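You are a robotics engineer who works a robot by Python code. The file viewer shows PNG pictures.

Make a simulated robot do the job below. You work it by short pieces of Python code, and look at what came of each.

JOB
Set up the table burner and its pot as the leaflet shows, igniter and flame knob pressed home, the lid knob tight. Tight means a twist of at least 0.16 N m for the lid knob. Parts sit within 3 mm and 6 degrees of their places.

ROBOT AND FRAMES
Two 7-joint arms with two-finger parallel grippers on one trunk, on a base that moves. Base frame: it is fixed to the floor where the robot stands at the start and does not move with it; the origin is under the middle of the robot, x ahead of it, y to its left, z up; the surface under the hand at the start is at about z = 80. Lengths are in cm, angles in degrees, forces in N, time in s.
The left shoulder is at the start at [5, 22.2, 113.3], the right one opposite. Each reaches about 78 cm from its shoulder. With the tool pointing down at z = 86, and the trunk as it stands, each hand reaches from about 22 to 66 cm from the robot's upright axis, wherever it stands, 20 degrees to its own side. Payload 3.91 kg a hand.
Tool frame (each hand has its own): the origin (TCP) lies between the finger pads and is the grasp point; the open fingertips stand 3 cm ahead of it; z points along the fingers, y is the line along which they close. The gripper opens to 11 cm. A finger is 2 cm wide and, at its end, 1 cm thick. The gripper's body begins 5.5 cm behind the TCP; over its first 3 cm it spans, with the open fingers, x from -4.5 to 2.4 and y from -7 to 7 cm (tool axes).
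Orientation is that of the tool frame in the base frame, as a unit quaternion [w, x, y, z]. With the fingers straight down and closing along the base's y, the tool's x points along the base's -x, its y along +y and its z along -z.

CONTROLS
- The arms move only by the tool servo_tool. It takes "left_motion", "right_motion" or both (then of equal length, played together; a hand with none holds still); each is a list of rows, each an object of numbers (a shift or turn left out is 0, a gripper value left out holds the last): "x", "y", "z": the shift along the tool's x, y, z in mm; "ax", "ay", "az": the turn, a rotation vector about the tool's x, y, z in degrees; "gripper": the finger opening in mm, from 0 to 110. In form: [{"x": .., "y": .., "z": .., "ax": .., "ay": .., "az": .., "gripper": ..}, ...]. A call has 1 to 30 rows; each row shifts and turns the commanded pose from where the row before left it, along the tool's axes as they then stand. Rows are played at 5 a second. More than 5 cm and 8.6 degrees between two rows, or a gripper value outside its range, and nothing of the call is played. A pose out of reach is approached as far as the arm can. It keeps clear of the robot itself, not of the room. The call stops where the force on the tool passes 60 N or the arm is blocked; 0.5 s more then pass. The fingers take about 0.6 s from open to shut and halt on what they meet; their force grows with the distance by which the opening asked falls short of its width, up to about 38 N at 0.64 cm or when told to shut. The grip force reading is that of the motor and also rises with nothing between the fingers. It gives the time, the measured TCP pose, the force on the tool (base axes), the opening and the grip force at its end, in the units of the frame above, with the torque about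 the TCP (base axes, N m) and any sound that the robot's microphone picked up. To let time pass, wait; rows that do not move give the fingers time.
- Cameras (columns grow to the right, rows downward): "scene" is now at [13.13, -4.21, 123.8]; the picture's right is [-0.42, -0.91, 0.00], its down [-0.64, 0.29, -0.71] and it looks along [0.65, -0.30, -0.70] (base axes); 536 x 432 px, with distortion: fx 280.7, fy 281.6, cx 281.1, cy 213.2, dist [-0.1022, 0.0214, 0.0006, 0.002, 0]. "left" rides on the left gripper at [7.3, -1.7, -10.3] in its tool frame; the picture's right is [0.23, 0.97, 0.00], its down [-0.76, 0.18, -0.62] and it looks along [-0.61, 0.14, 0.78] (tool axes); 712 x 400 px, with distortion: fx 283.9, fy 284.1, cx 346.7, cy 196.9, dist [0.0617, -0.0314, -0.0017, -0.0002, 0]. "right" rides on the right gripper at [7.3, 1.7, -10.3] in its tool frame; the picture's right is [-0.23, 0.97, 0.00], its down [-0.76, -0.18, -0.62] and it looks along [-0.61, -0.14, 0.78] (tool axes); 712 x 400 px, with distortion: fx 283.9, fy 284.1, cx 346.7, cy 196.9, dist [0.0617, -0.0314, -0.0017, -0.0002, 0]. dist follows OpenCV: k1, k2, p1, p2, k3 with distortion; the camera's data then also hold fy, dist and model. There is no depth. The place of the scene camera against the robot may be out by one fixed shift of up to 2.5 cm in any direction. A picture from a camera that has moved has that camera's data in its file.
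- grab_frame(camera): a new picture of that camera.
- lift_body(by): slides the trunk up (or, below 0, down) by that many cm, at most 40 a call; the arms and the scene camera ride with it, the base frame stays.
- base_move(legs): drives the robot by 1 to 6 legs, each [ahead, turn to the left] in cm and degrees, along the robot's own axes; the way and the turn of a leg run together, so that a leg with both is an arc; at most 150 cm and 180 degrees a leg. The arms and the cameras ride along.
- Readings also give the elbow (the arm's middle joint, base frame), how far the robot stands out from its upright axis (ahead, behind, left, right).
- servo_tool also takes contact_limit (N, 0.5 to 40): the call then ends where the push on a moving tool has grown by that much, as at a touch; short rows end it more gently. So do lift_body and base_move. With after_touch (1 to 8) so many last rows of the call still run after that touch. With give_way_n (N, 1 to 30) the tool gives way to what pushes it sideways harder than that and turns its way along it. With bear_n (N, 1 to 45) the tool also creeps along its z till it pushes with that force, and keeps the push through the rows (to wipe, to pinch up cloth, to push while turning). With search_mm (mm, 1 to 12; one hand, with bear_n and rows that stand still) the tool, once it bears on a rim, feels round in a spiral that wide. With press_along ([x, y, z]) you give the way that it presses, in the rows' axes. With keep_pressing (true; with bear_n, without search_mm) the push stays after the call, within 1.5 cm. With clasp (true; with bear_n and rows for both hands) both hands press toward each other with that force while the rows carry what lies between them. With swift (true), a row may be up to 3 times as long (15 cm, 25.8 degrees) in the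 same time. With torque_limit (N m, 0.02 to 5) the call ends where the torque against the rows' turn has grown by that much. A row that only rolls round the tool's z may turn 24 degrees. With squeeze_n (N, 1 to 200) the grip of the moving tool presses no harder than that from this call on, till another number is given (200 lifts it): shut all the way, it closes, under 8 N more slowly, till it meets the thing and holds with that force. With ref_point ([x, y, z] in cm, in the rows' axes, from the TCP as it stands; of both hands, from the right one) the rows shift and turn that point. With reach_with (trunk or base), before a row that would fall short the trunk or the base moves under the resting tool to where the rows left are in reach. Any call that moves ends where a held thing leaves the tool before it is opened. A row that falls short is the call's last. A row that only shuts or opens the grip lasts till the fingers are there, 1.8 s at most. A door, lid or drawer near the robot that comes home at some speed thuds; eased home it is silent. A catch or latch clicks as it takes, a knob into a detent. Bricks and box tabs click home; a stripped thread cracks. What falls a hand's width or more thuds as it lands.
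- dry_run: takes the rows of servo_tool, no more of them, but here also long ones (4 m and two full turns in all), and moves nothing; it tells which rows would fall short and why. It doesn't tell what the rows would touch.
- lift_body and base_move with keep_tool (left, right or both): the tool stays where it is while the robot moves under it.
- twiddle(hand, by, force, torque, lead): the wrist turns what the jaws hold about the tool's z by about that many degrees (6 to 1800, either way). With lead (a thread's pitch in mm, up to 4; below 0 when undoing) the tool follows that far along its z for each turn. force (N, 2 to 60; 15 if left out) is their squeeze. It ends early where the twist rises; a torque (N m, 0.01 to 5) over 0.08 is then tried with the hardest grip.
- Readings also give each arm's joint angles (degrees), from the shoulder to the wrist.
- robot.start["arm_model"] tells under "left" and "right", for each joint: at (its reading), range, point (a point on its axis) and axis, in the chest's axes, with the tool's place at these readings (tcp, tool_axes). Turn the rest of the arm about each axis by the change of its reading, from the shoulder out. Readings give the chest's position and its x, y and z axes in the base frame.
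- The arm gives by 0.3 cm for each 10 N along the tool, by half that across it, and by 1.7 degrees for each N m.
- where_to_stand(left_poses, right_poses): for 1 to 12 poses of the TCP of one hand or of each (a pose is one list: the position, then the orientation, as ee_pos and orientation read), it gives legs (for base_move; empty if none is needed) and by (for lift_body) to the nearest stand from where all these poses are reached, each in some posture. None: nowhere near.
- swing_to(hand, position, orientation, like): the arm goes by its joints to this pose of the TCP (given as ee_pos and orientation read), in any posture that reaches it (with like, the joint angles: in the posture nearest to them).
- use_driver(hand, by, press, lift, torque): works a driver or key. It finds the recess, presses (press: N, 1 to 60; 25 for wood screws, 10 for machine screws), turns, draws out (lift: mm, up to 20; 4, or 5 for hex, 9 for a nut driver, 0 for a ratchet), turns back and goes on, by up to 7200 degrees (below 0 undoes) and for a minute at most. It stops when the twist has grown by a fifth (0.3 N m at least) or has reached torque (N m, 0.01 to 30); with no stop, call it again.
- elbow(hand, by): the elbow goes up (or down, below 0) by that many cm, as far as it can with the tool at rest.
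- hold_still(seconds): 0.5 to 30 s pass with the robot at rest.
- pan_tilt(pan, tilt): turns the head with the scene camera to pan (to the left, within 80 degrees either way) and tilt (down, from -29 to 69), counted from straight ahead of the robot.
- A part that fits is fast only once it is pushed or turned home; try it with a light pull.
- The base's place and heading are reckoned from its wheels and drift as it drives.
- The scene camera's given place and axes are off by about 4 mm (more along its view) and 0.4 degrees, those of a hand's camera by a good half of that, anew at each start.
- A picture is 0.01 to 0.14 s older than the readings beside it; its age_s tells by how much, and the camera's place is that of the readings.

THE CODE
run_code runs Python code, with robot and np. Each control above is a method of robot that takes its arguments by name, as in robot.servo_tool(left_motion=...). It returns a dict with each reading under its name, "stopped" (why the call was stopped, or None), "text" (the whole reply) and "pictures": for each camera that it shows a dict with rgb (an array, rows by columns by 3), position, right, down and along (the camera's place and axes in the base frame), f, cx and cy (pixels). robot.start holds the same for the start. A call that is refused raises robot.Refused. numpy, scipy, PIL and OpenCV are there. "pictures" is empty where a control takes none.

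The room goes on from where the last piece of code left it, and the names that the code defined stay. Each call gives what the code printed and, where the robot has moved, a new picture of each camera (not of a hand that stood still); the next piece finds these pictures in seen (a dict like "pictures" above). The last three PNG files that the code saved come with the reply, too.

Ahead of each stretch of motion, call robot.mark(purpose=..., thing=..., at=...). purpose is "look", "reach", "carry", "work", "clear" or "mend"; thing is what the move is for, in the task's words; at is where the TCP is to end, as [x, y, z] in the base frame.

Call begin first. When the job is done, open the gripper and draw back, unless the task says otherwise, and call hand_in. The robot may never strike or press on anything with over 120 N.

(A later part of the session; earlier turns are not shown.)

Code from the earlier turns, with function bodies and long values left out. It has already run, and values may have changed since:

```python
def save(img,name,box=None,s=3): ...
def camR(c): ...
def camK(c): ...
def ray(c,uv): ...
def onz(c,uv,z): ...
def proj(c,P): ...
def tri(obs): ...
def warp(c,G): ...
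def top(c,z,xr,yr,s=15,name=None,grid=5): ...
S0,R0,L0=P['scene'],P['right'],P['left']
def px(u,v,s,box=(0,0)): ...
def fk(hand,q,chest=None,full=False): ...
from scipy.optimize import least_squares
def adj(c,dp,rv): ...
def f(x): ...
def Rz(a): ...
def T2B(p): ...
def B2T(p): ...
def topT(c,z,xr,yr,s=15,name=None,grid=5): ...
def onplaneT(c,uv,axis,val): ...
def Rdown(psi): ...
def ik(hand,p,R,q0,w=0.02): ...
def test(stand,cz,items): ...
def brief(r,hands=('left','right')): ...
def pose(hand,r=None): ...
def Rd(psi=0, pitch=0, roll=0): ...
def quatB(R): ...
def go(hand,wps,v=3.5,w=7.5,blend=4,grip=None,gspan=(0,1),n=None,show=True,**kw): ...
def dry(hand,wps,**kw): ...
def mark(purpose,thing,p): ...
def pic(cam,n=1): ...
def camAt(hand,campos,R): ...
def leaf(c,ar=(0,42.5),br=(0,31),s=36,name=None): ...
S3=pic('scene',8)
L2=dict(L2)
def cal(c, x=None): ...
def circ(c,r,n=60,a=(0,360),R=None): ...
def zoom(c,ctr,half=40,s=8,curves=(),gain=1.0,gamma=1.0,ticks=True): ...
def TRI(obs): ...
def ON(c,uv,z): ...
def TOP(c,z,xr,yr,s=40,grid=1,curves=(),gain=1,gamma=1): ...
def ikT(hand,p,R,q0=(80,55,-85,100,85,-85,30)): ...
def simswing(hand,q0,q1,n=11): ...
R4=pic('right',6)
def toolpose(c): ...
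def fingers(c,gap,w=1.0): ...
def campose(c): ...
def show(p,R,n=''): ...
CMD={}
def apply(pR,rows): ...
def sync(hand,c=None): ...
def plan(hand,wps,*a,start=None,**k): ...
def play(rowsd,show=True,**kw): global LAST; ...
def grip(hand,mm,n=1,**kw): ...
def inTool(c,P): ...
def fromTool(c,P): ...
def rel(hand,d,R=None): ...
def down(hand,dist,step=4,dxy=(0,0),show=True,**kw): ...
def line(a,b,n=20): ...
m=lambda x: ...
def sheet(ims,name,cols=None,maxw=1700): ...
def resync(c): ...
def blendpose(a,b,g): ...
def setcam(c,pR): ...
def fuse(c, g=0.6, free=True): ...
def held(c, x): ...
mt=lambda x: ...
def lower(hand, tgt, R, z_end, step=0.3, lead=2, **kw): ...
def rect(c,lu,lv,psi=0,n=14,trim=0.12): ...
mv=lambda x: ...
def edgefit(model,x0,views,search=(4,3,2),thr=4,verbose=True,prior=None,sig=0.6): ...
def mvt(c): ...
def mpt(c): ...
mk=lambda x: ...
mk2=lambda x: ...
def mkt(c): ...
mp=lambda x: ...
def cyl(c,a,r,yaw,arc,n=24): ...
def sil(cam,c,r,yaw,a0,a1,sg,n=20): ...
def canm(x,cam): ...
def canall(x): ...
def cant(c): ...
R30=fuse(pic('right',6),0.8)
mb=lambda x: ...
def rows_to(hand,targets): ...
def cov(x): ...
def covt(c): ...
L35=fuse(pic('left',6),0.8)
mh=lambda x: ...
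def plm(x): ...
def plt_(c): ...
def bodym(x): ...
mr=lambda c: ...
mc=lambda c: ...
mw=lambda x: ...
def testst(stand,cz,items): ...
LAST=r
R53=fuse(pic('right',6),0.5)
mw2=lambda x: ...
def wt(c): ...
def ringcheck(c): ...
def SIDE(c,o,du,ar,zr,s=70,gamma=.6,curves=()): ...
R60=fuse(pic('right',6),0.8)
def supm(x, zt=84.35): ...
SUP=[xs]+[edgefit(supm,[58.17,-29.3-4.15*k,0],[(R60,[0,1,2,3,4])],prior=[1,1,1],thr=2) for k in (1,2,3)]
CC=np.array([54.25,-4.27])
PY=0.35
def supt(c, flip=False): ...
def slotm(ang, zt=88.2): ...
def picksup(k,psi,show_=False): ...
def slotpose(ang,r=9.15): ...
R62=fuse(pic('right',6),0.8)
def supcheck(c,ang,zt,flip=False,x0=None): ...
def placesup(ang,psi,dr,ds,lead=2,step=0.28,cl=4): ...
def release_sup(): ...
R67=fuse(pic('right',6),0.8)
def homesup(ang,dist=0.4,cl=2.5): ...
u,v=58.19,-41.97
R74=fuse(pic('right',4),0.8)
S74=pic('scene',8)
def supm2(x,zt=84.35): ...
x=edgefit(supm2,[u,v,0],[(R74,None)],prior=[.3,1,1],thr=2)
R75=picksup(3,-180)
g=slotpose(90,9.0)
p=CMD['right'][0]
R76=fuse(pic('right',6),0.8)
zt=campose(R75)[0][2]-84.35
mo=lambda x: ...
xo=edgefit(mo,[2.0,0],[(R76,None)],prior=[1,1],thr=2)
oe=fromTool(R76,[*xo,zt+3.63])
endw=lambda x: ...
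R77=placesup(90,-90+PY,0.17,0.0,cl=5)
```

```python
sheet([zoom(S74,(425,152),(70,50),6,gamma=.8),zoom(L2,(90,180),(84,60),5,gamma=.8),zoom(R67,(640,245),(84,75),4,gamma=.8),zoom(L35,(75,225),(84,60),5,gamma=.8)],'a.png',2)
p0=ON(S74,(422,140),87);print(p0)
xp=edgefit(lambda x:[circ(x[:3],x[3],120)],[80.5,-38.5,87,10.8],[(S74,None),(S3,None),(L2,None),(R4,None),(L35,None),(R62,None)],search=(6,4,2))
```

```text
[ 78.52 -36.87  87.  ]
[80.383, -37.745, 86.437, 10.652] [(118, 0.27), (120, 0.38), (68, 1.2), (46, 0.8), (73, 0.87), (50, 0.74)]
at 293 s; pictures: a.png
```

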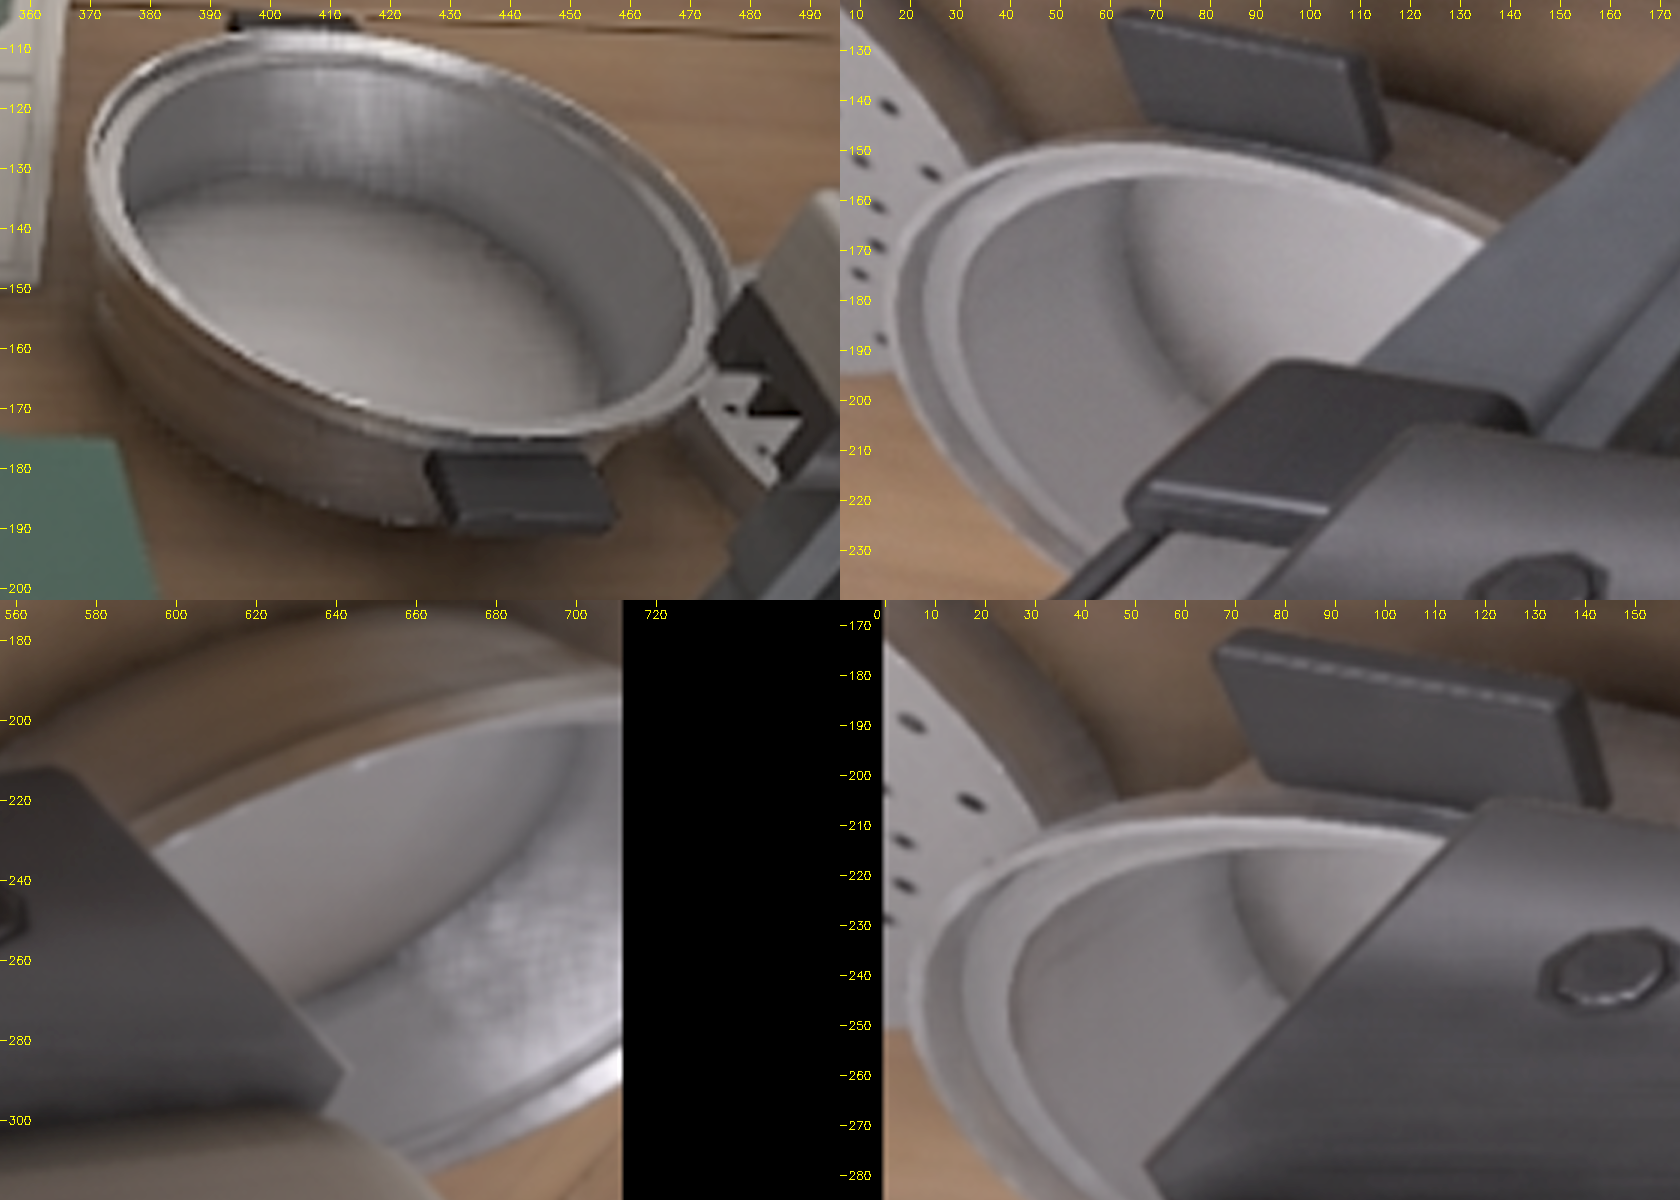

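```python
def potm(x):
    c=x[:2]
    return [circ([*c,x[2]],x[3],120),circ([*c,x[4]],x[5],120),circ([*c,80.08],x[6],60,(110,200)),circ([*c,x[7]],x[8],60,(-100,60)),circ([*c,x[9]],x[3],50,(110,200)),circ([*c,x[4]],x[10],60,(-100,60))]
xp=edgefit(potm,[80.38,-37.75,86.44,10.65,85.8,9.5,9.5,80.4,9.1,85.6,10.3],[(S74,None),(S3,None),(L2,[0,1,3,5]),(L35,[0,1,3,5]),(R67,[0,1,2,3]),(R0,[2])][:5],search=(3,2,1.5),prior=[1,1,1,1,1,1,1,.2,1,1,1],thr=2)
sheet([zoom(S74,(425,152),(70,50),6,potm(xp),gamma=.8),zoom(R67,(640,235),(84,75),4,potm(xp),gamma=.8),zoom(R30,(215,245),(84,50),5,potm(xp),gamma=.8),zoom(R62,(90,270),(84,60),5,potm(xp),gamma=.8)],'a.png',2)
```

```text
[80.931, -38.128, 86.017, 10.814, 85.574, 9.796, 10.468, 79.939, 9.139, 85.98, 10.424] [(117, 0.28), (111, 0.96), (56, 0.39), (60, 0.79), (50, 0.18), (55, 0.48), (120, 0.29), (117, 0.72), (60, 0.5), (59, 0.46), (50, 0.12), (56, 0.56), (97, 0.87), (76, 0.73), (49, 0.61), (36, 1.13), (95, 0.67), (106, 0.32), (44, 0.56), (60, 0.6), (37, 0.39), (45, 1.17), (27, 0.58), (43, 0.9)]
at 293 s; pictures: a.png
```

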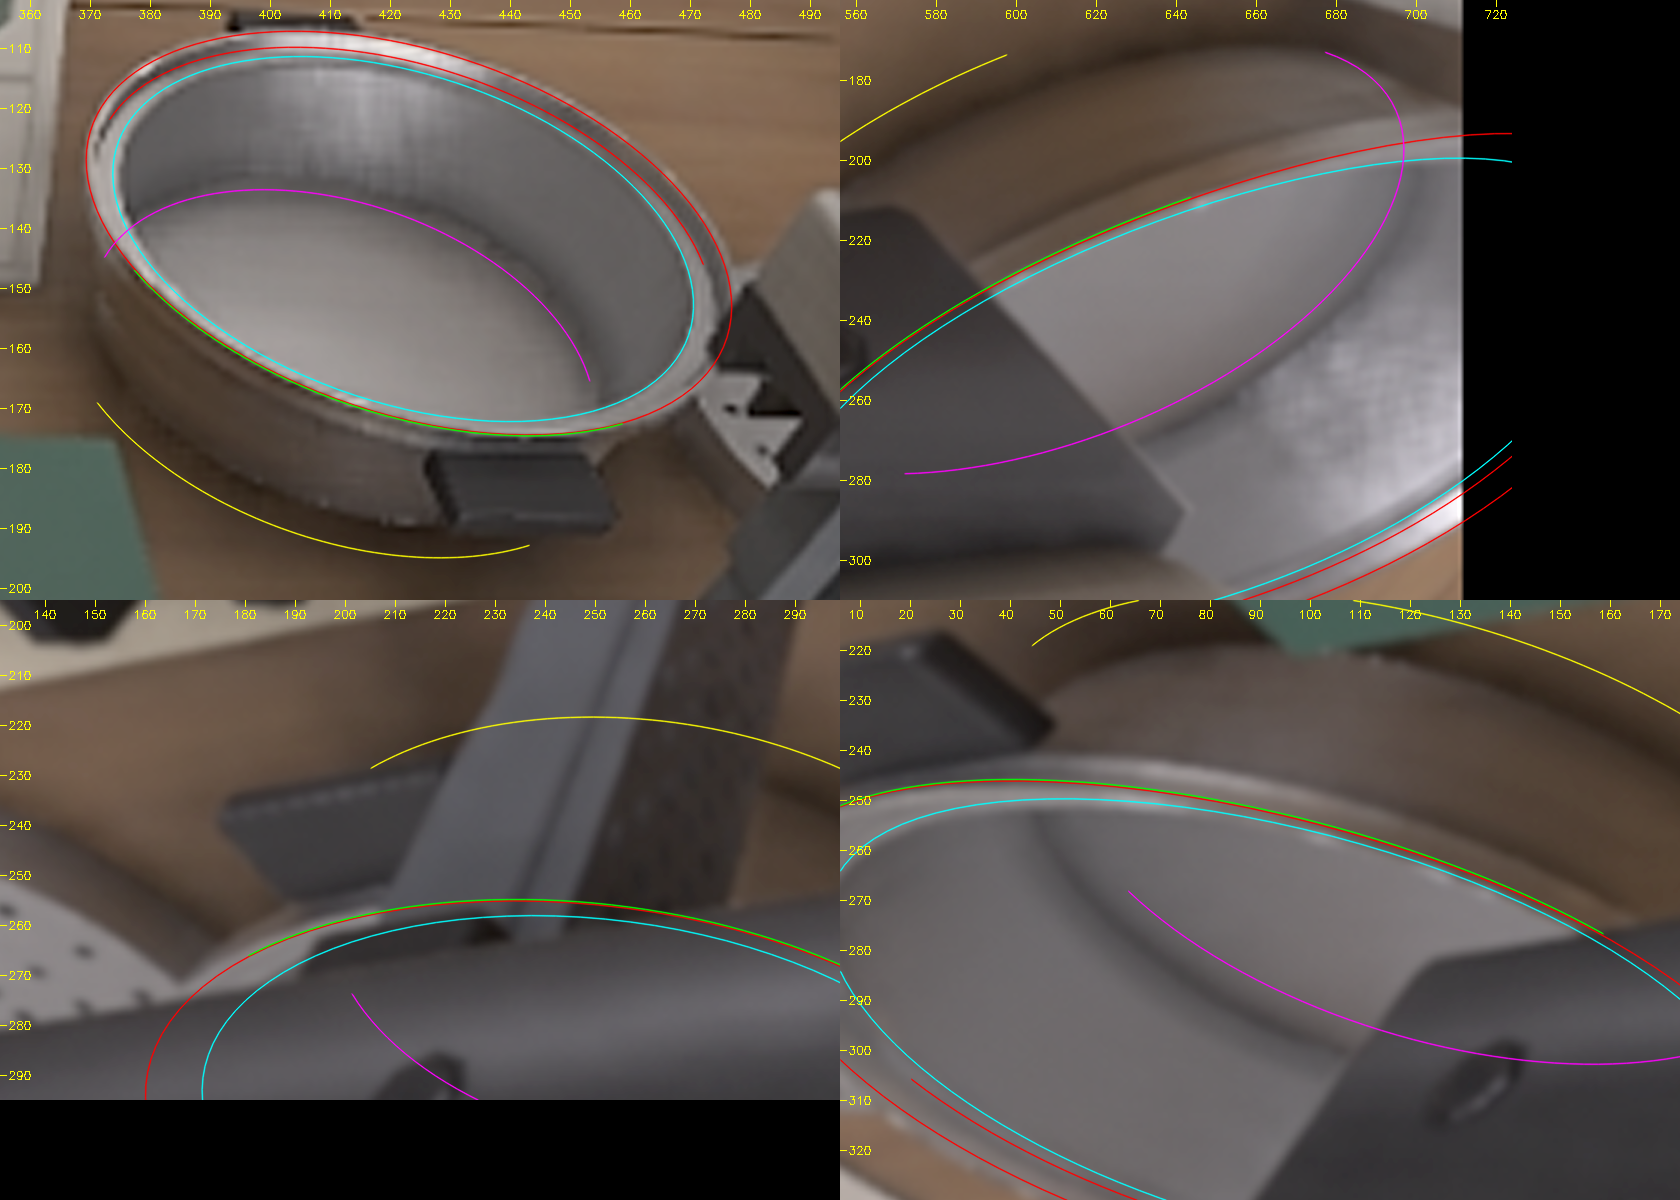

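```python
p,R=CMD['right']
play({'right':rows_to('right',[(p+[0,0.06,0],R),(p+[0,0.12,0],R)])},show=False)
release_sup()
PC=np.array([80.45,-37.8]);e=np.array([-1,-1])/2**.5
g=PC+10.3*e;mark('reach','pot',(*g,85))
p=CMD['right'][0]
go('right',[((p[0],p[1],99),None),((g[0]-0.8,g[1]-0.8,99),Rd(-45,0,8)),((g[0]-0.8,g[1]-0.8,94),Rd(-45,0,10))],blend=4,v=4,grip=40,gspan=(0.4,1))
R78=fuse(pic('right',8),0.8);S78=pic('scene',8);show(*campose(R78))
cur=[circ([*PC,86.45],10.65,120),circ([*PC,85.8],9.5,120),circ([*PC,80.4],8.7,120),circ([*PC,80.08],9.0,120)]
sheet([zoom(R78,(480,130),(200,130),4,cur,gamma=.8)],'a.png')
```

```text
t=298.2 stopped=None
 right T=[ 72.37 -45.86  94.29] psi=-45.1 z=[0.127, 0.12, -0.985] F=[-0.36 -0.46  0.7 ] M=[ 0.   -0.06  0.03] gap=4.06 gf=0.1 q=[80, 61, -76, 83, -92, 85, -113]
  | right joints allow a turn about the tool's z of: [280.0, -50.0]
  cmd-meas [-0.   -0.02 -0.29] [0.17 0.24 0.06]
 [72.35, -45.872, 94.274] psi -44.95 z [0.1261, 0.1208, -0.9846]
at 298 s; pictures: scene, right, a.png
```

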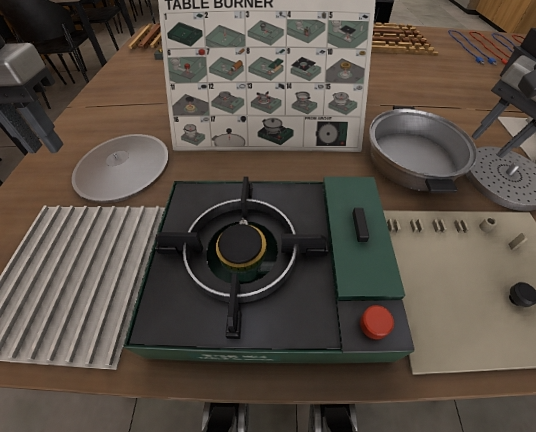

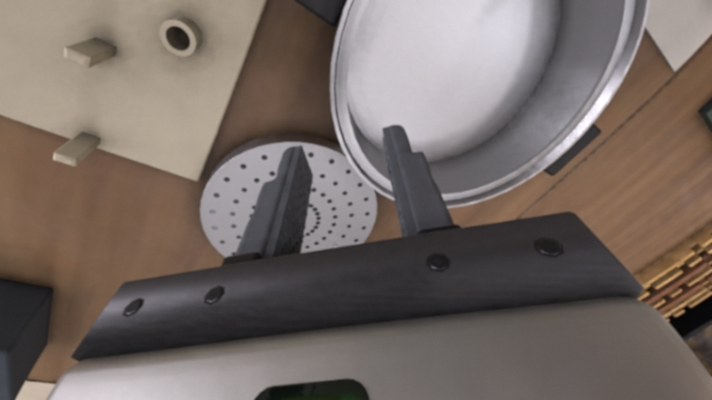

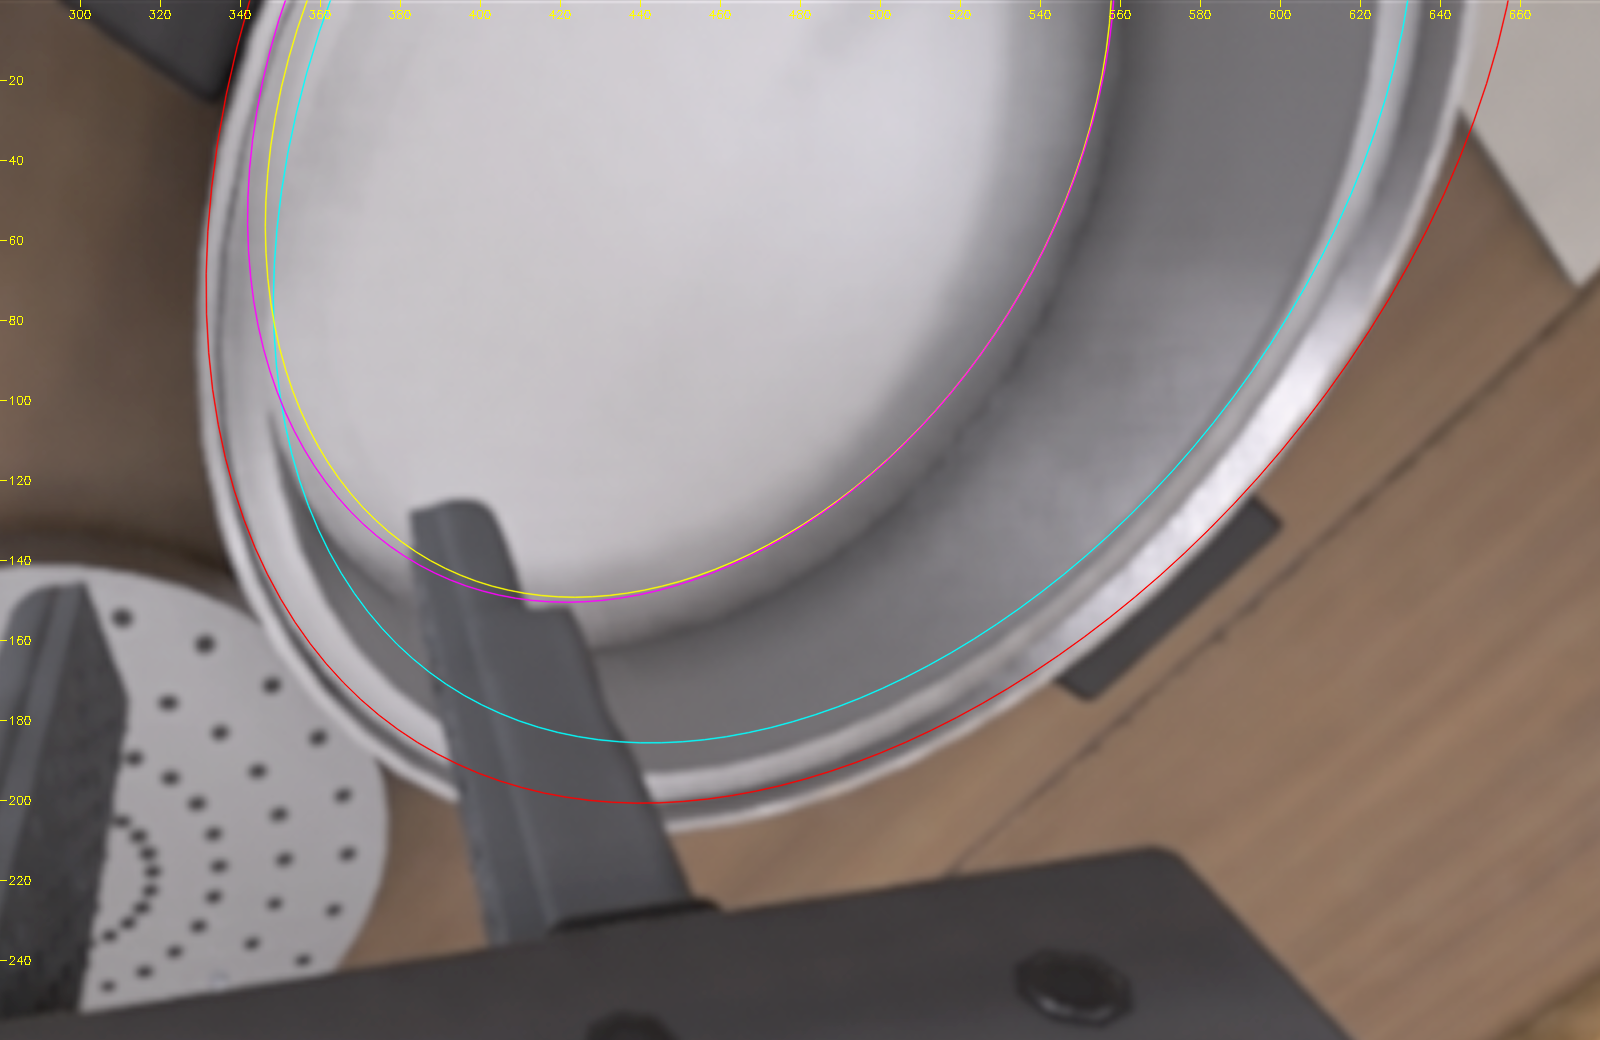

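```python
import inspect
from PIL import Image
Image.fromarray(np.asarray(R78['rgb']).astype(np.uint8)).resize((1424,800),Image.LANCZOS).save('r78.png')
Image.fromarray(np.asarray(S78['rgb']).astype(np.uint8)).resize((1340,1080),Image.LANCZOS).save('s78.png')
```

```text
at 298 s; pictures: r78.png, s78.png
```

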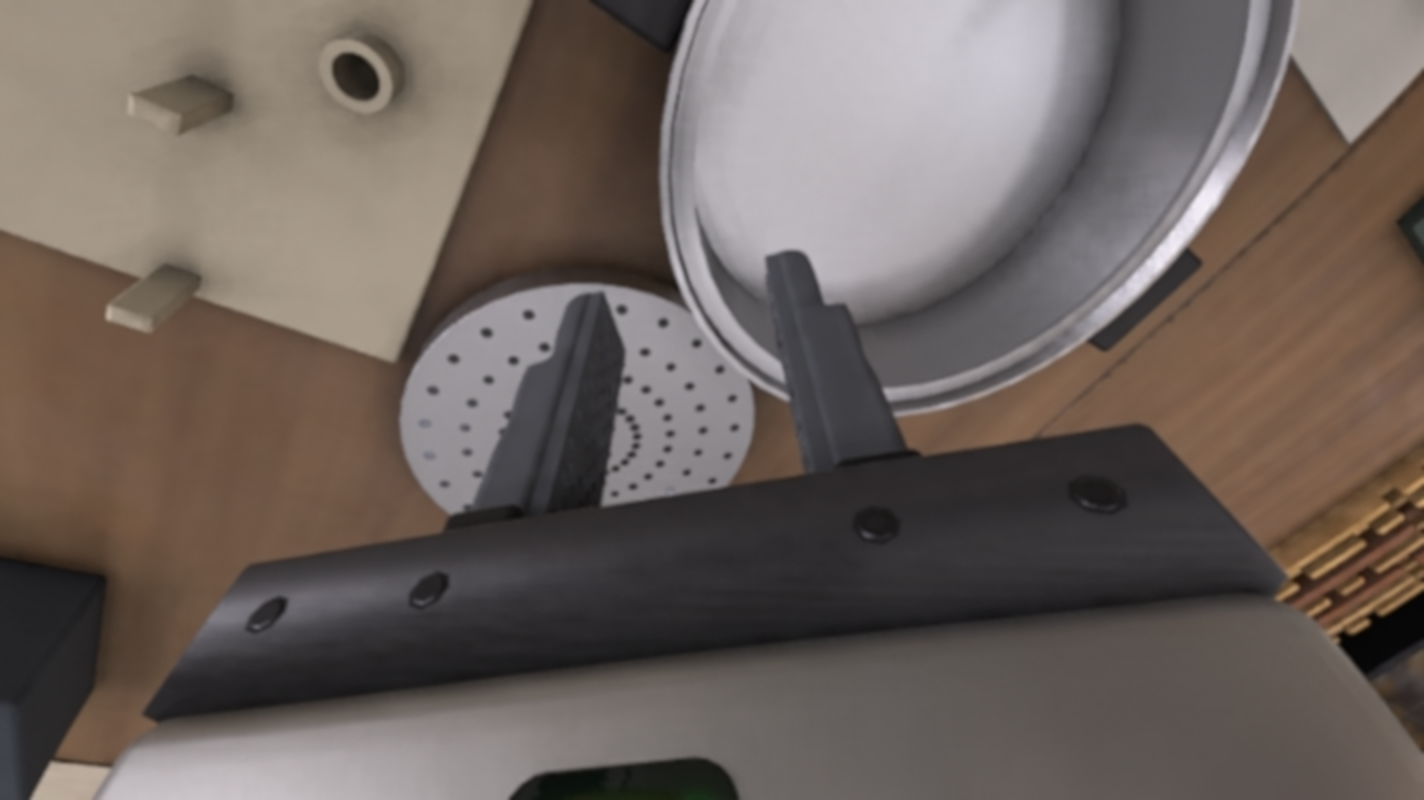

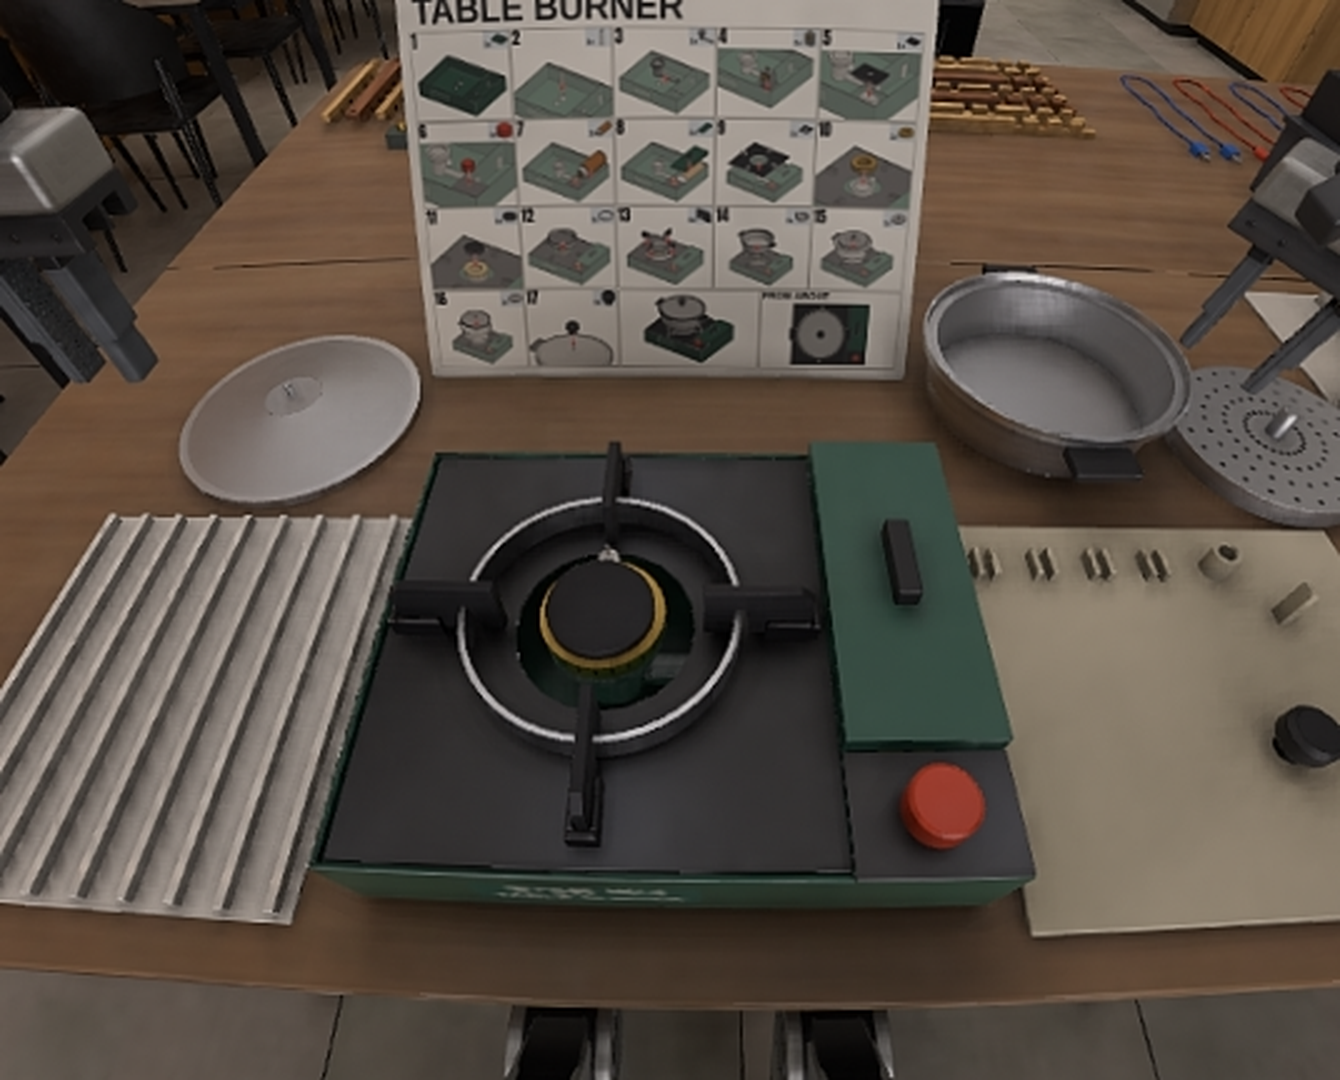

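```python
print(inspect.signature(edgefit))
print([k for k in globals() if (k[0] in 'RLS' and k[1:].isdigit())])
a=zoom(R78,(490,110),(175,115),5,gamma=.8)
b=zoom(S78,(425,150),(65,55),9,gamma=.8)
sheet([a],'a.png');sheet([b],'b.png')
```

```text
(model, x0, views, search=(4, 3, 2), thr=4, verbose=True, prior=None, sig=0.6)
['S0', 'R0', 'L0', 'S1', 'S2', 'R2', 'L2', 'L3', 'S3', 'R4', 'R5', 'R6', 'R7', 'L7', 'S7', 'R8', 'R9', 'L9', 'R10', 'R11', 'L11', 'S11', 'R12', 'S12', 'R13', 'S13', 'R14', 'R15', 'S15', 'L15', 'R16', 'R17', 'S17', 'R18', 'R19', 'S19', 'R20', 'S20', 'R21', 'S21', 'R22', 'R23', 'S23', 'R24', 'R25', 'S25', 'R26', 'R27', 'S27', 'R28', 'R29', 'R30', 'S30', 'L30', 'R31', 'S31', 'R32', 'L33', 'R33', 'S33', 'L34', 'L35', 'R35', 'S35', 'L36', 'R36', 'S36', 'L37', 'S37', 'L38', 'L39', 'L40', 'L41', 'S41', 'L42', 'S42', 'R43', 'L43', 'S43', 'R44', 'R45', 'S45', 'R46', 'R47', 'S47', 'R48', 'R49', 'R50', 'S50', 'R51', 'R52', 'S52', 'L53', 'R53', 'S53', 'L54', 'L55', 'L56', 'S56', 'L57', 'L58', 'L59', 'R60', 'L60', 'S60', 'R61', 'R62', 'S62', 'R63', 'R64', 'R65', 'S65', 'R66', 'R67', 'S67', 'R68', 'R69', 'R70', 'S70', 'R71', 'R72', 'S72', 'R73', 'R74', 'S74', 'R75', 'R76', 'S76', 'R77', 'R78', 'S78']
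at 298 s; pictures: a.png, b.png
```

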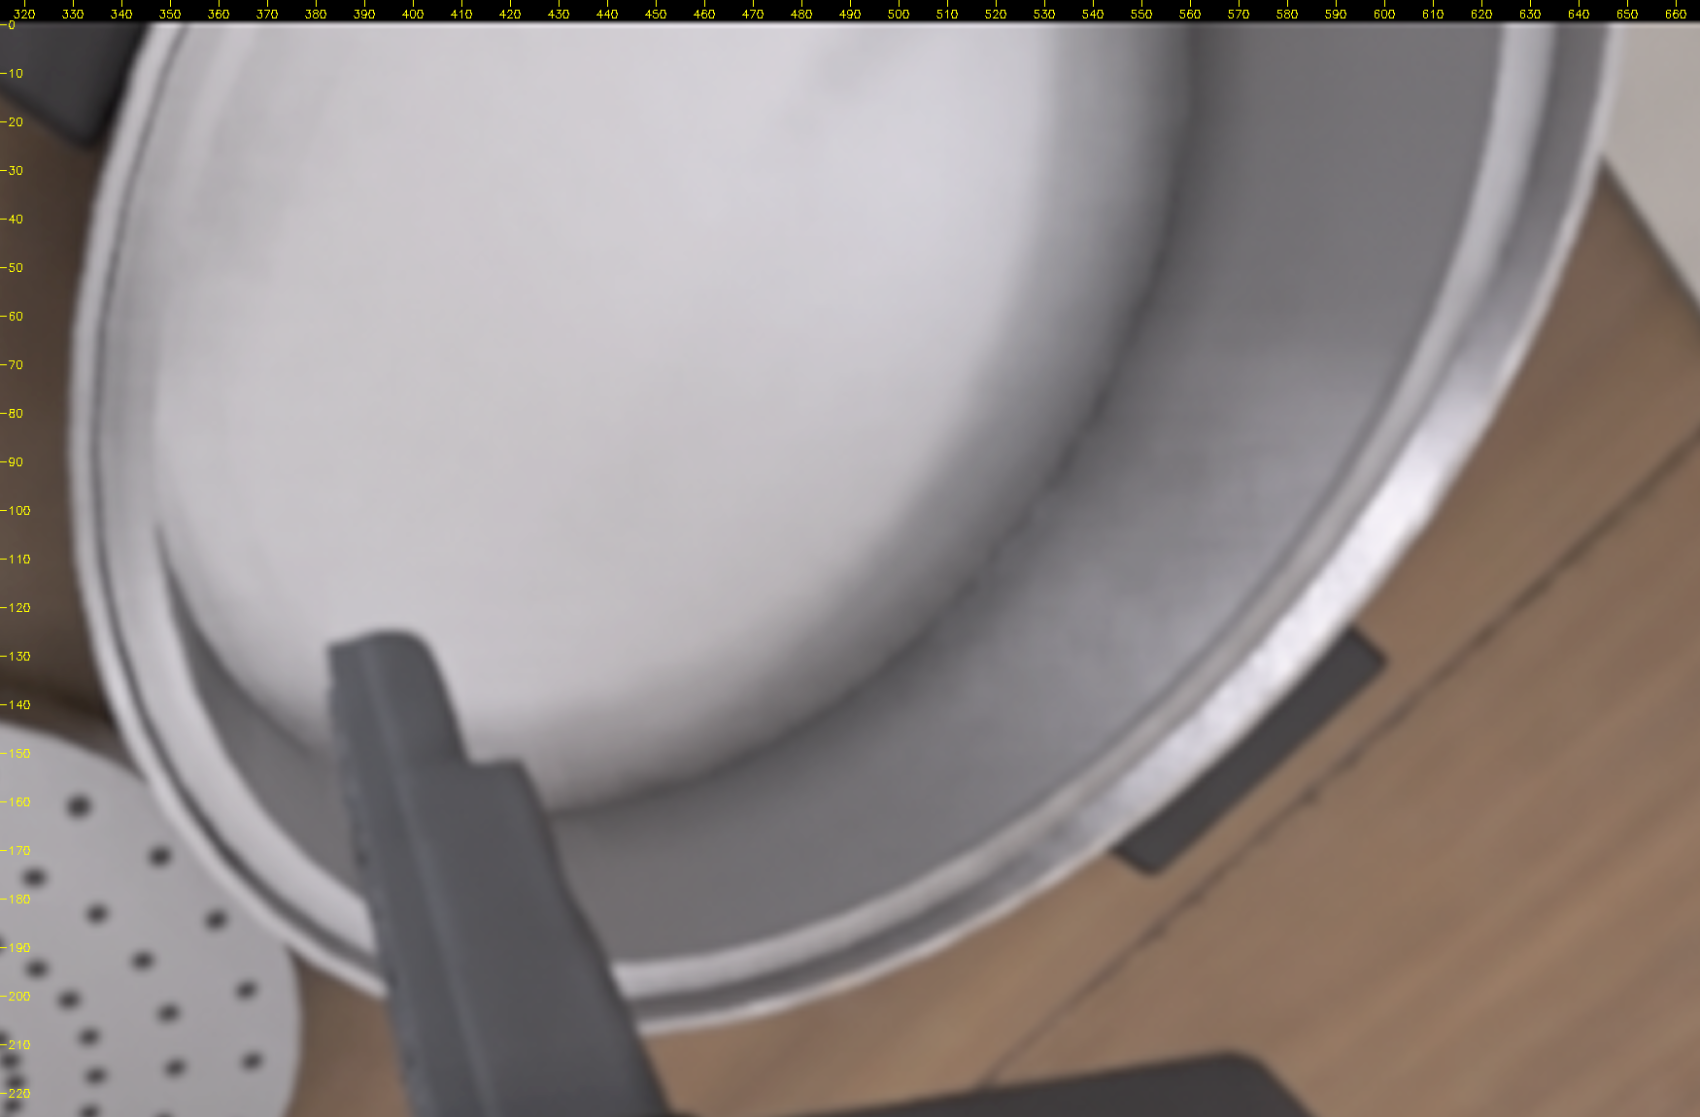

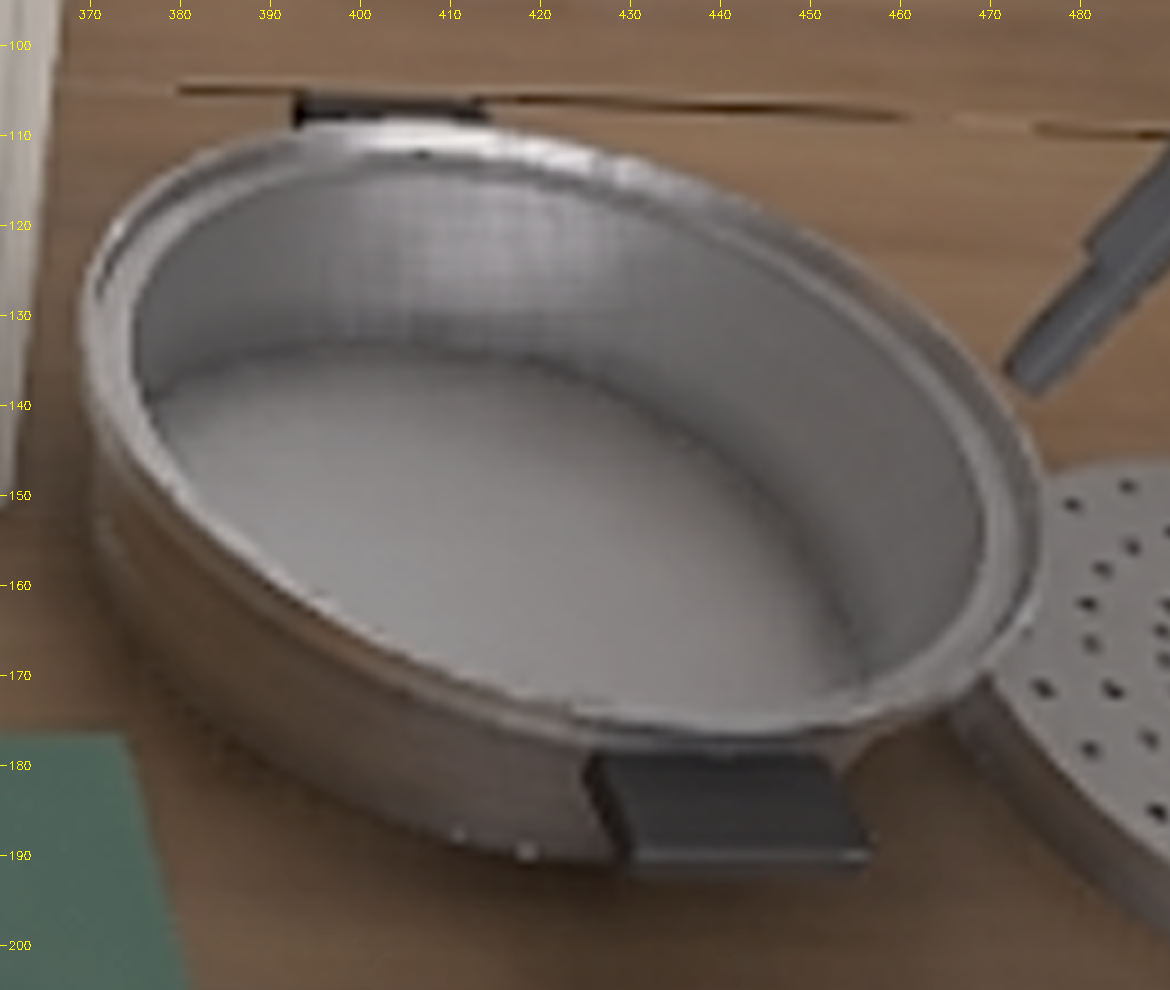

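```python
A=lambda P:np.array(P)/4.857+[315,-5]
Bq=lambda P:np.array(P)/9+[360,95]
seatR=A([(160,525),(190,660),(240,780),(310,860),(365,905),(615,962),(700,958),(800,938),(900,900),(1000,845),(1100,775),(1200,685),(1300,560),(1400,390),(1470,220),(1503,40)])
outR=A([(148,25),(95,200),(70,440),(90,640),(150,790),(290,945),(385,998),(640,1033),(800,1005),(1000,915),(1110,850),(1355,625),(1500,400),(1600,160),(1622,30)])
seatS=Bq([(133,340),(165,260),(240,205),(330,178),(430,172),(560,180),(700,222),(820,290),(920,380),(975,470),(985,540),(965,620),(900,675)])
outS=Bq([(82,320),(110,230),(200,160),(300,130),(490,125),(640,160),(800,230),(950,340),(1020,430),(1043,520),(1025,610)])
def cfit(c,uv,z):
    P=np.array([ON(c,q,z) for q in uv])[:,:2]
    x=least_squares(lambda x:np.linalg.norm(P-x[:2],axis=1)-x[2],[*P.mean(0),10]);return np.round(x.x,2),round(float(np.std(x.fun)),3)
for z in (85.5,86,86.5,87): print(z,'out',cfit(R78,outR,z),cfit(S78,outS,z))
for z in (85,85.5,86): print(z,'seat',cfit(R78,seatR,z),cfit(S78,seatS,z))
print(cal(R78)['position'],cal(S78)['position'])
# handle corners
print(TRI([(R78,A((1387,660))),(S78,Bq((295,92)))]),TRI([(R78,A((1155,876))),(S78,Bq((480,97)))]),TRI([(R78,A((92,148))),(S78,Bq((872,853)))]))
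```

```text
85.5 out (array([ 81.48, -38.52,  11.21]), 0.06) (array([ 81.69, -38.66,  10.97]), 0.054)
86 out (array([ 81.11, -38.58,  10.92]), 0.059) (array([ 81.02, -38.25,  10.81]), 0.053)
86.5 out (array([ 80.73, -38.63,  10.63]), 0.057) (array([ 80.35, -37.83,  10.65]), 0.052)
87 out (array([ 80.35, -38.69,  10.33]), 0.055) (array([ 79.68, -37.42,  10.5 ]), 0.051)
85 seat (array([ 81.57, -38.58,   9.87]), 0.081) (array([ 81.53, -38.85,   9.79]), 0.137)
85.5 seat (array([ 81.2 , -38.64,   9.62]), 0.079) (array([ 80.87, -38.44,   9.65]), 0.135)
86 seat (array([ 80.83, -38.69,   9.37]), 0.076) (array([ 80.21, -38.03,   9.51]), 0.133)
[ 67.08 -40.66 104.67] [ 34.72  -9.68 120.43]
(array([ 94.94, -35.98,  84.78]), [[0.6, 0.2], [0.0, 0.2]]) (array([ 94.85, -40.98,  84.92]), [[0.6, 0.3], [0.0, 0.2]]) (array([ 69.91, -41.68,  83.57]), [[-15.1, 3.1], [-4.3, -3.4]])
at 298 s; pictures: none, as the robot has not moved
```

```python
flR=A([(1195,30),(1170,240),(1100,410),(1000,545),(900,660),(800,730),(700,780),(560,812),(290,740),(200,640)])
flS=Bq([(150,402),(230,360),(350,342),(500,355),(640,405),(760,485),(830,570),(865,660)])
PC=np.array([81.05,-38.5])
for z in (80.2,80.4,80.8):
    print(z,cfit(R78,flR,z),cfit(S78,flS,z),np.round([np.linalg.norm(ON(R78,q,z)[:2]-PC) for q in flR],2),np.round([np.linalg.norm(ON(S78,q,z)[:2]-PC) for q in flS],2))
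for q in [(872,853),(635,855),(820,755),(597,755)]: print(ON(S78,Bq(q),84.85))
print(ON(R78,A((92,148)),84.85))
def potc(c,z0=80.05,R=np.eye(3)):
    o=np.array([c[0],c[1],z0]);f=lambda r,h:circ(o+R@[0,0,h],r,90,R=R)
    return [f(10.85,6.0),f(9.7,5.25),f(10.85,5.0),f(9.9,0),f(9.4,0)]
ims=[]
for c in (S78,R53,R60,R4,R77,R74):
    uv=proj(cal(c),np.array([*PC,84.]));print(uv)
    if np.isfinite(uv).all() and -50<uv[0]<760 and -50<uv[1]<450:
        d=np.linalg.norm(cal(c)['position']-[*PC,84]);h=int(284*14/d*1.25)
        ims.append(zoom(c,uv,(h,h),420/h,potc(PC),gamma=.7))
sheet(ims[:4],'a.png',2)
```

```text
80.2 (array([ 81.26, -38.56,   9.34]), 0.063) (array([ 81.29, -38.67,   9.31]), 0.07) [9.37 9.52 9.57 9.39 9.64 9.58 9.57 9.47 9.36 9.31] [9.43 9.42 9.39 9.62 9.67 9.61 9.44 9.38]
80.4 (array([ 81.15, -38.58,   9.26]), 0.062) (array([ 81.06, -38.52,   9.26]), 0.07) [9.22 9.34 9.38 9.2  9.45 9.4  9.41 9.34 9.32 9.3 ] [9.33 9.23 9.13 9.31 9.36 9.34 9.23 9.26]
80.8 (array([ 80.92, -38.61,   9.11]), 0.061) (array([ 80.6 , -38.23,   9.17]), 0.069) [8.92 8.99 9.   8.81 9.08 9.06 9.1  9.1  9.23 9.28] [9.16 8.88 8.61 8.68 8.73 8.8  8.84 9.04]
[ 67.89 -41.09  84.85]
[ 67.69 -36.04  84.85]
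[ 70.6  -41.02  84.85]
[ 70.43 -36.14  84.85]
[ 70.44 -41.02  84.85]
[419.63 145.59]
[366.46 261.93]
[304.2  304.69]
[451.41 227.86]
[596.85 357.95]
[nan nan]
at 298 s; pictures: a.png
```

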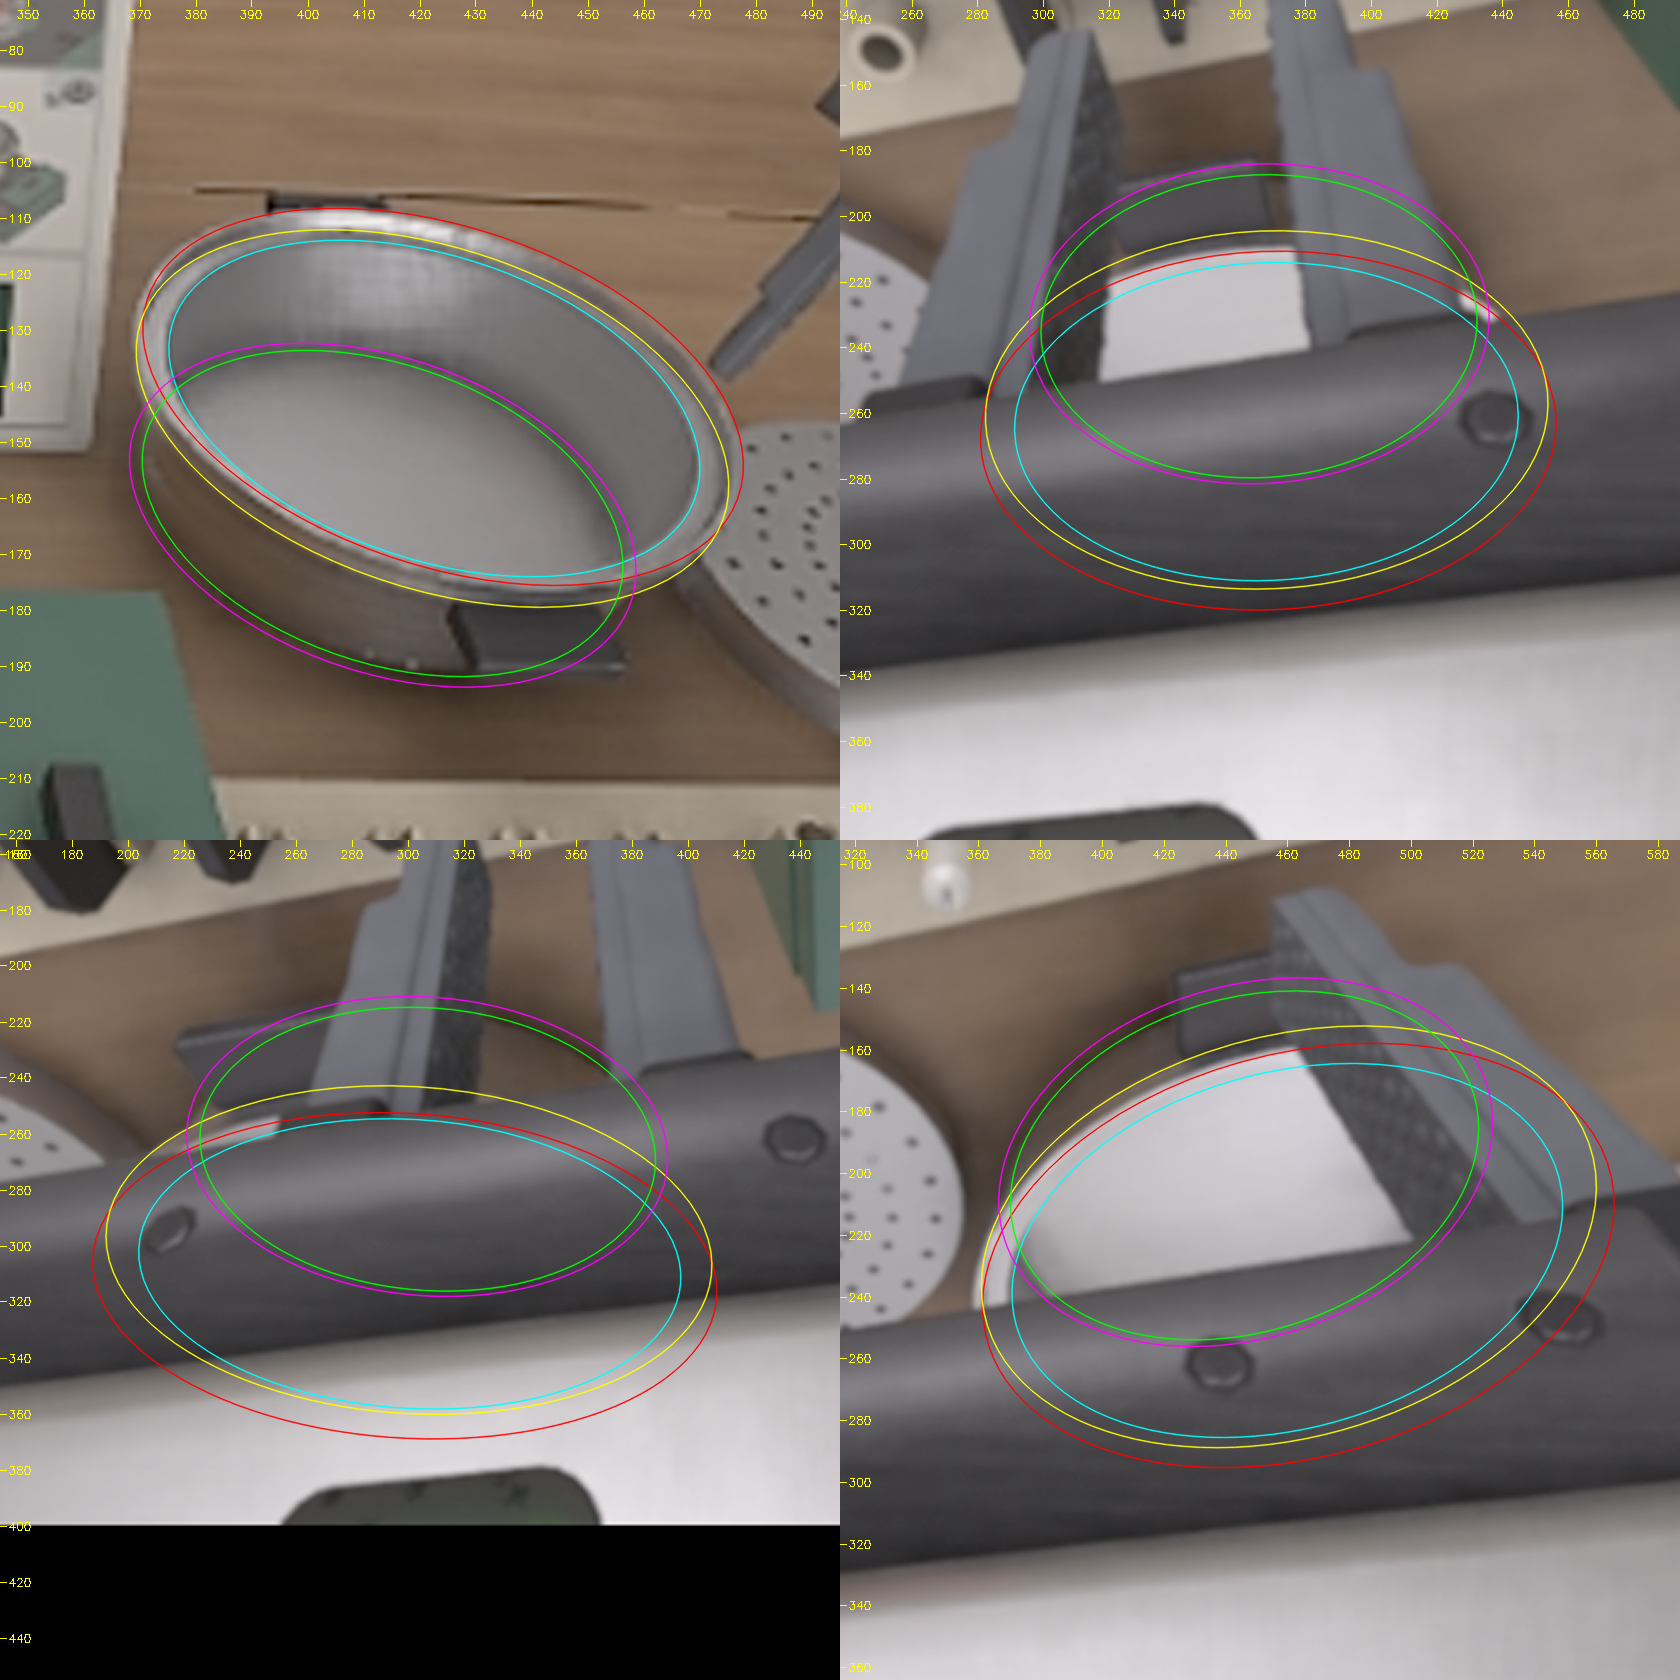

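```python
PC=np.array([81.05,-38.55]);ROLL=17
Rg=Rd(-45,0,ROLL);dg=np.array([-1,-1,0])/2**.5
Pg=np.array([*PC,84.2])+dg*9.96
Ppre=Pg-Rg[:,2]*6.5
Rp=Rz(90.35)@Rg;Pp=np.array([CC[0],CC[1],84.2+10.47])+Rz(90.35)@dg*9.96
print(Pg,Ppre,Pp)
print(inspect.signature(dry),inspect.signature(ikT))
r=dry('right',[(Ppre,Rg),(Pg,Rg),(Pg+[0,0,13],Rg),((Pg+Pp)/2+[-3,0,8],Rz(45)@Rg),(Pp+[0,0,2],Rp),(Pp,Rp)])
print(r if isinstance(r,str) else (r or {}).get('text'))
print(LAST['text'][:1500])
```

```text
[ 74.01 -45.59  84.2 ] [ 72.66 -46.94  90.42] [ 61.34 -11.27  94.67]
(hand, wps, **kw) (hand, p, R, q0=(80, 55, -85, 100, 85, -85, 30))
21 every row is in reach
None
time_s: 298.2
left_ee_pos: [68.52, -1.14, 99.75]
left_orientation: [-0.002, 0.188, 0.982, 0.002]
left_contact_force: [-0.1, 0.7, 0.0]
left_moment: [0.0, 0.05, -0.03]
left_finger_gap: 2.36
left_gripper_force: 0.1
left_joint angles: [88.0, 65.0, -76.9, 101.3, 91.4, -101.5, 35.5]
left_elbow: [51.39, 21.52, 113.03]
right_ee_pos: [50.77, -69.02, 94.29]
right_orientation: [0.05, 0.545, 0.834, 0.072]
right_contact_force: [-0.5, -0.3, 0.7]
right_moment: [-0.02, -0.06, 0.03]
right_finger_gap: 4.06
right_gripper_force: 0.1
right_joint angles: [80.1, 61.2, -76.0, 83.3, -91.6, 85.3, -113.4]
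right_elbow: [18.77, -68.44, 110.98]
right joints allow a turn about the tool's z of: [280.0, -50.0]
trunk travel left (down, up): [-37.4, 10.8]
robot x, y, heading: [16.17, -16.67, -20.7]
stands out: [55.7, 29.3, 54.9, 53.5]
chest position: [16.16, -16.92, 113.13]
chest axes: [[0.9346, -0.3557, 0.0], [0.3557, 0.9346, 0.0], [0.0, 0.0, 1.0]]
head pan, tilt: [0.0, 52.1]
at 298 s; pictures: scene
```

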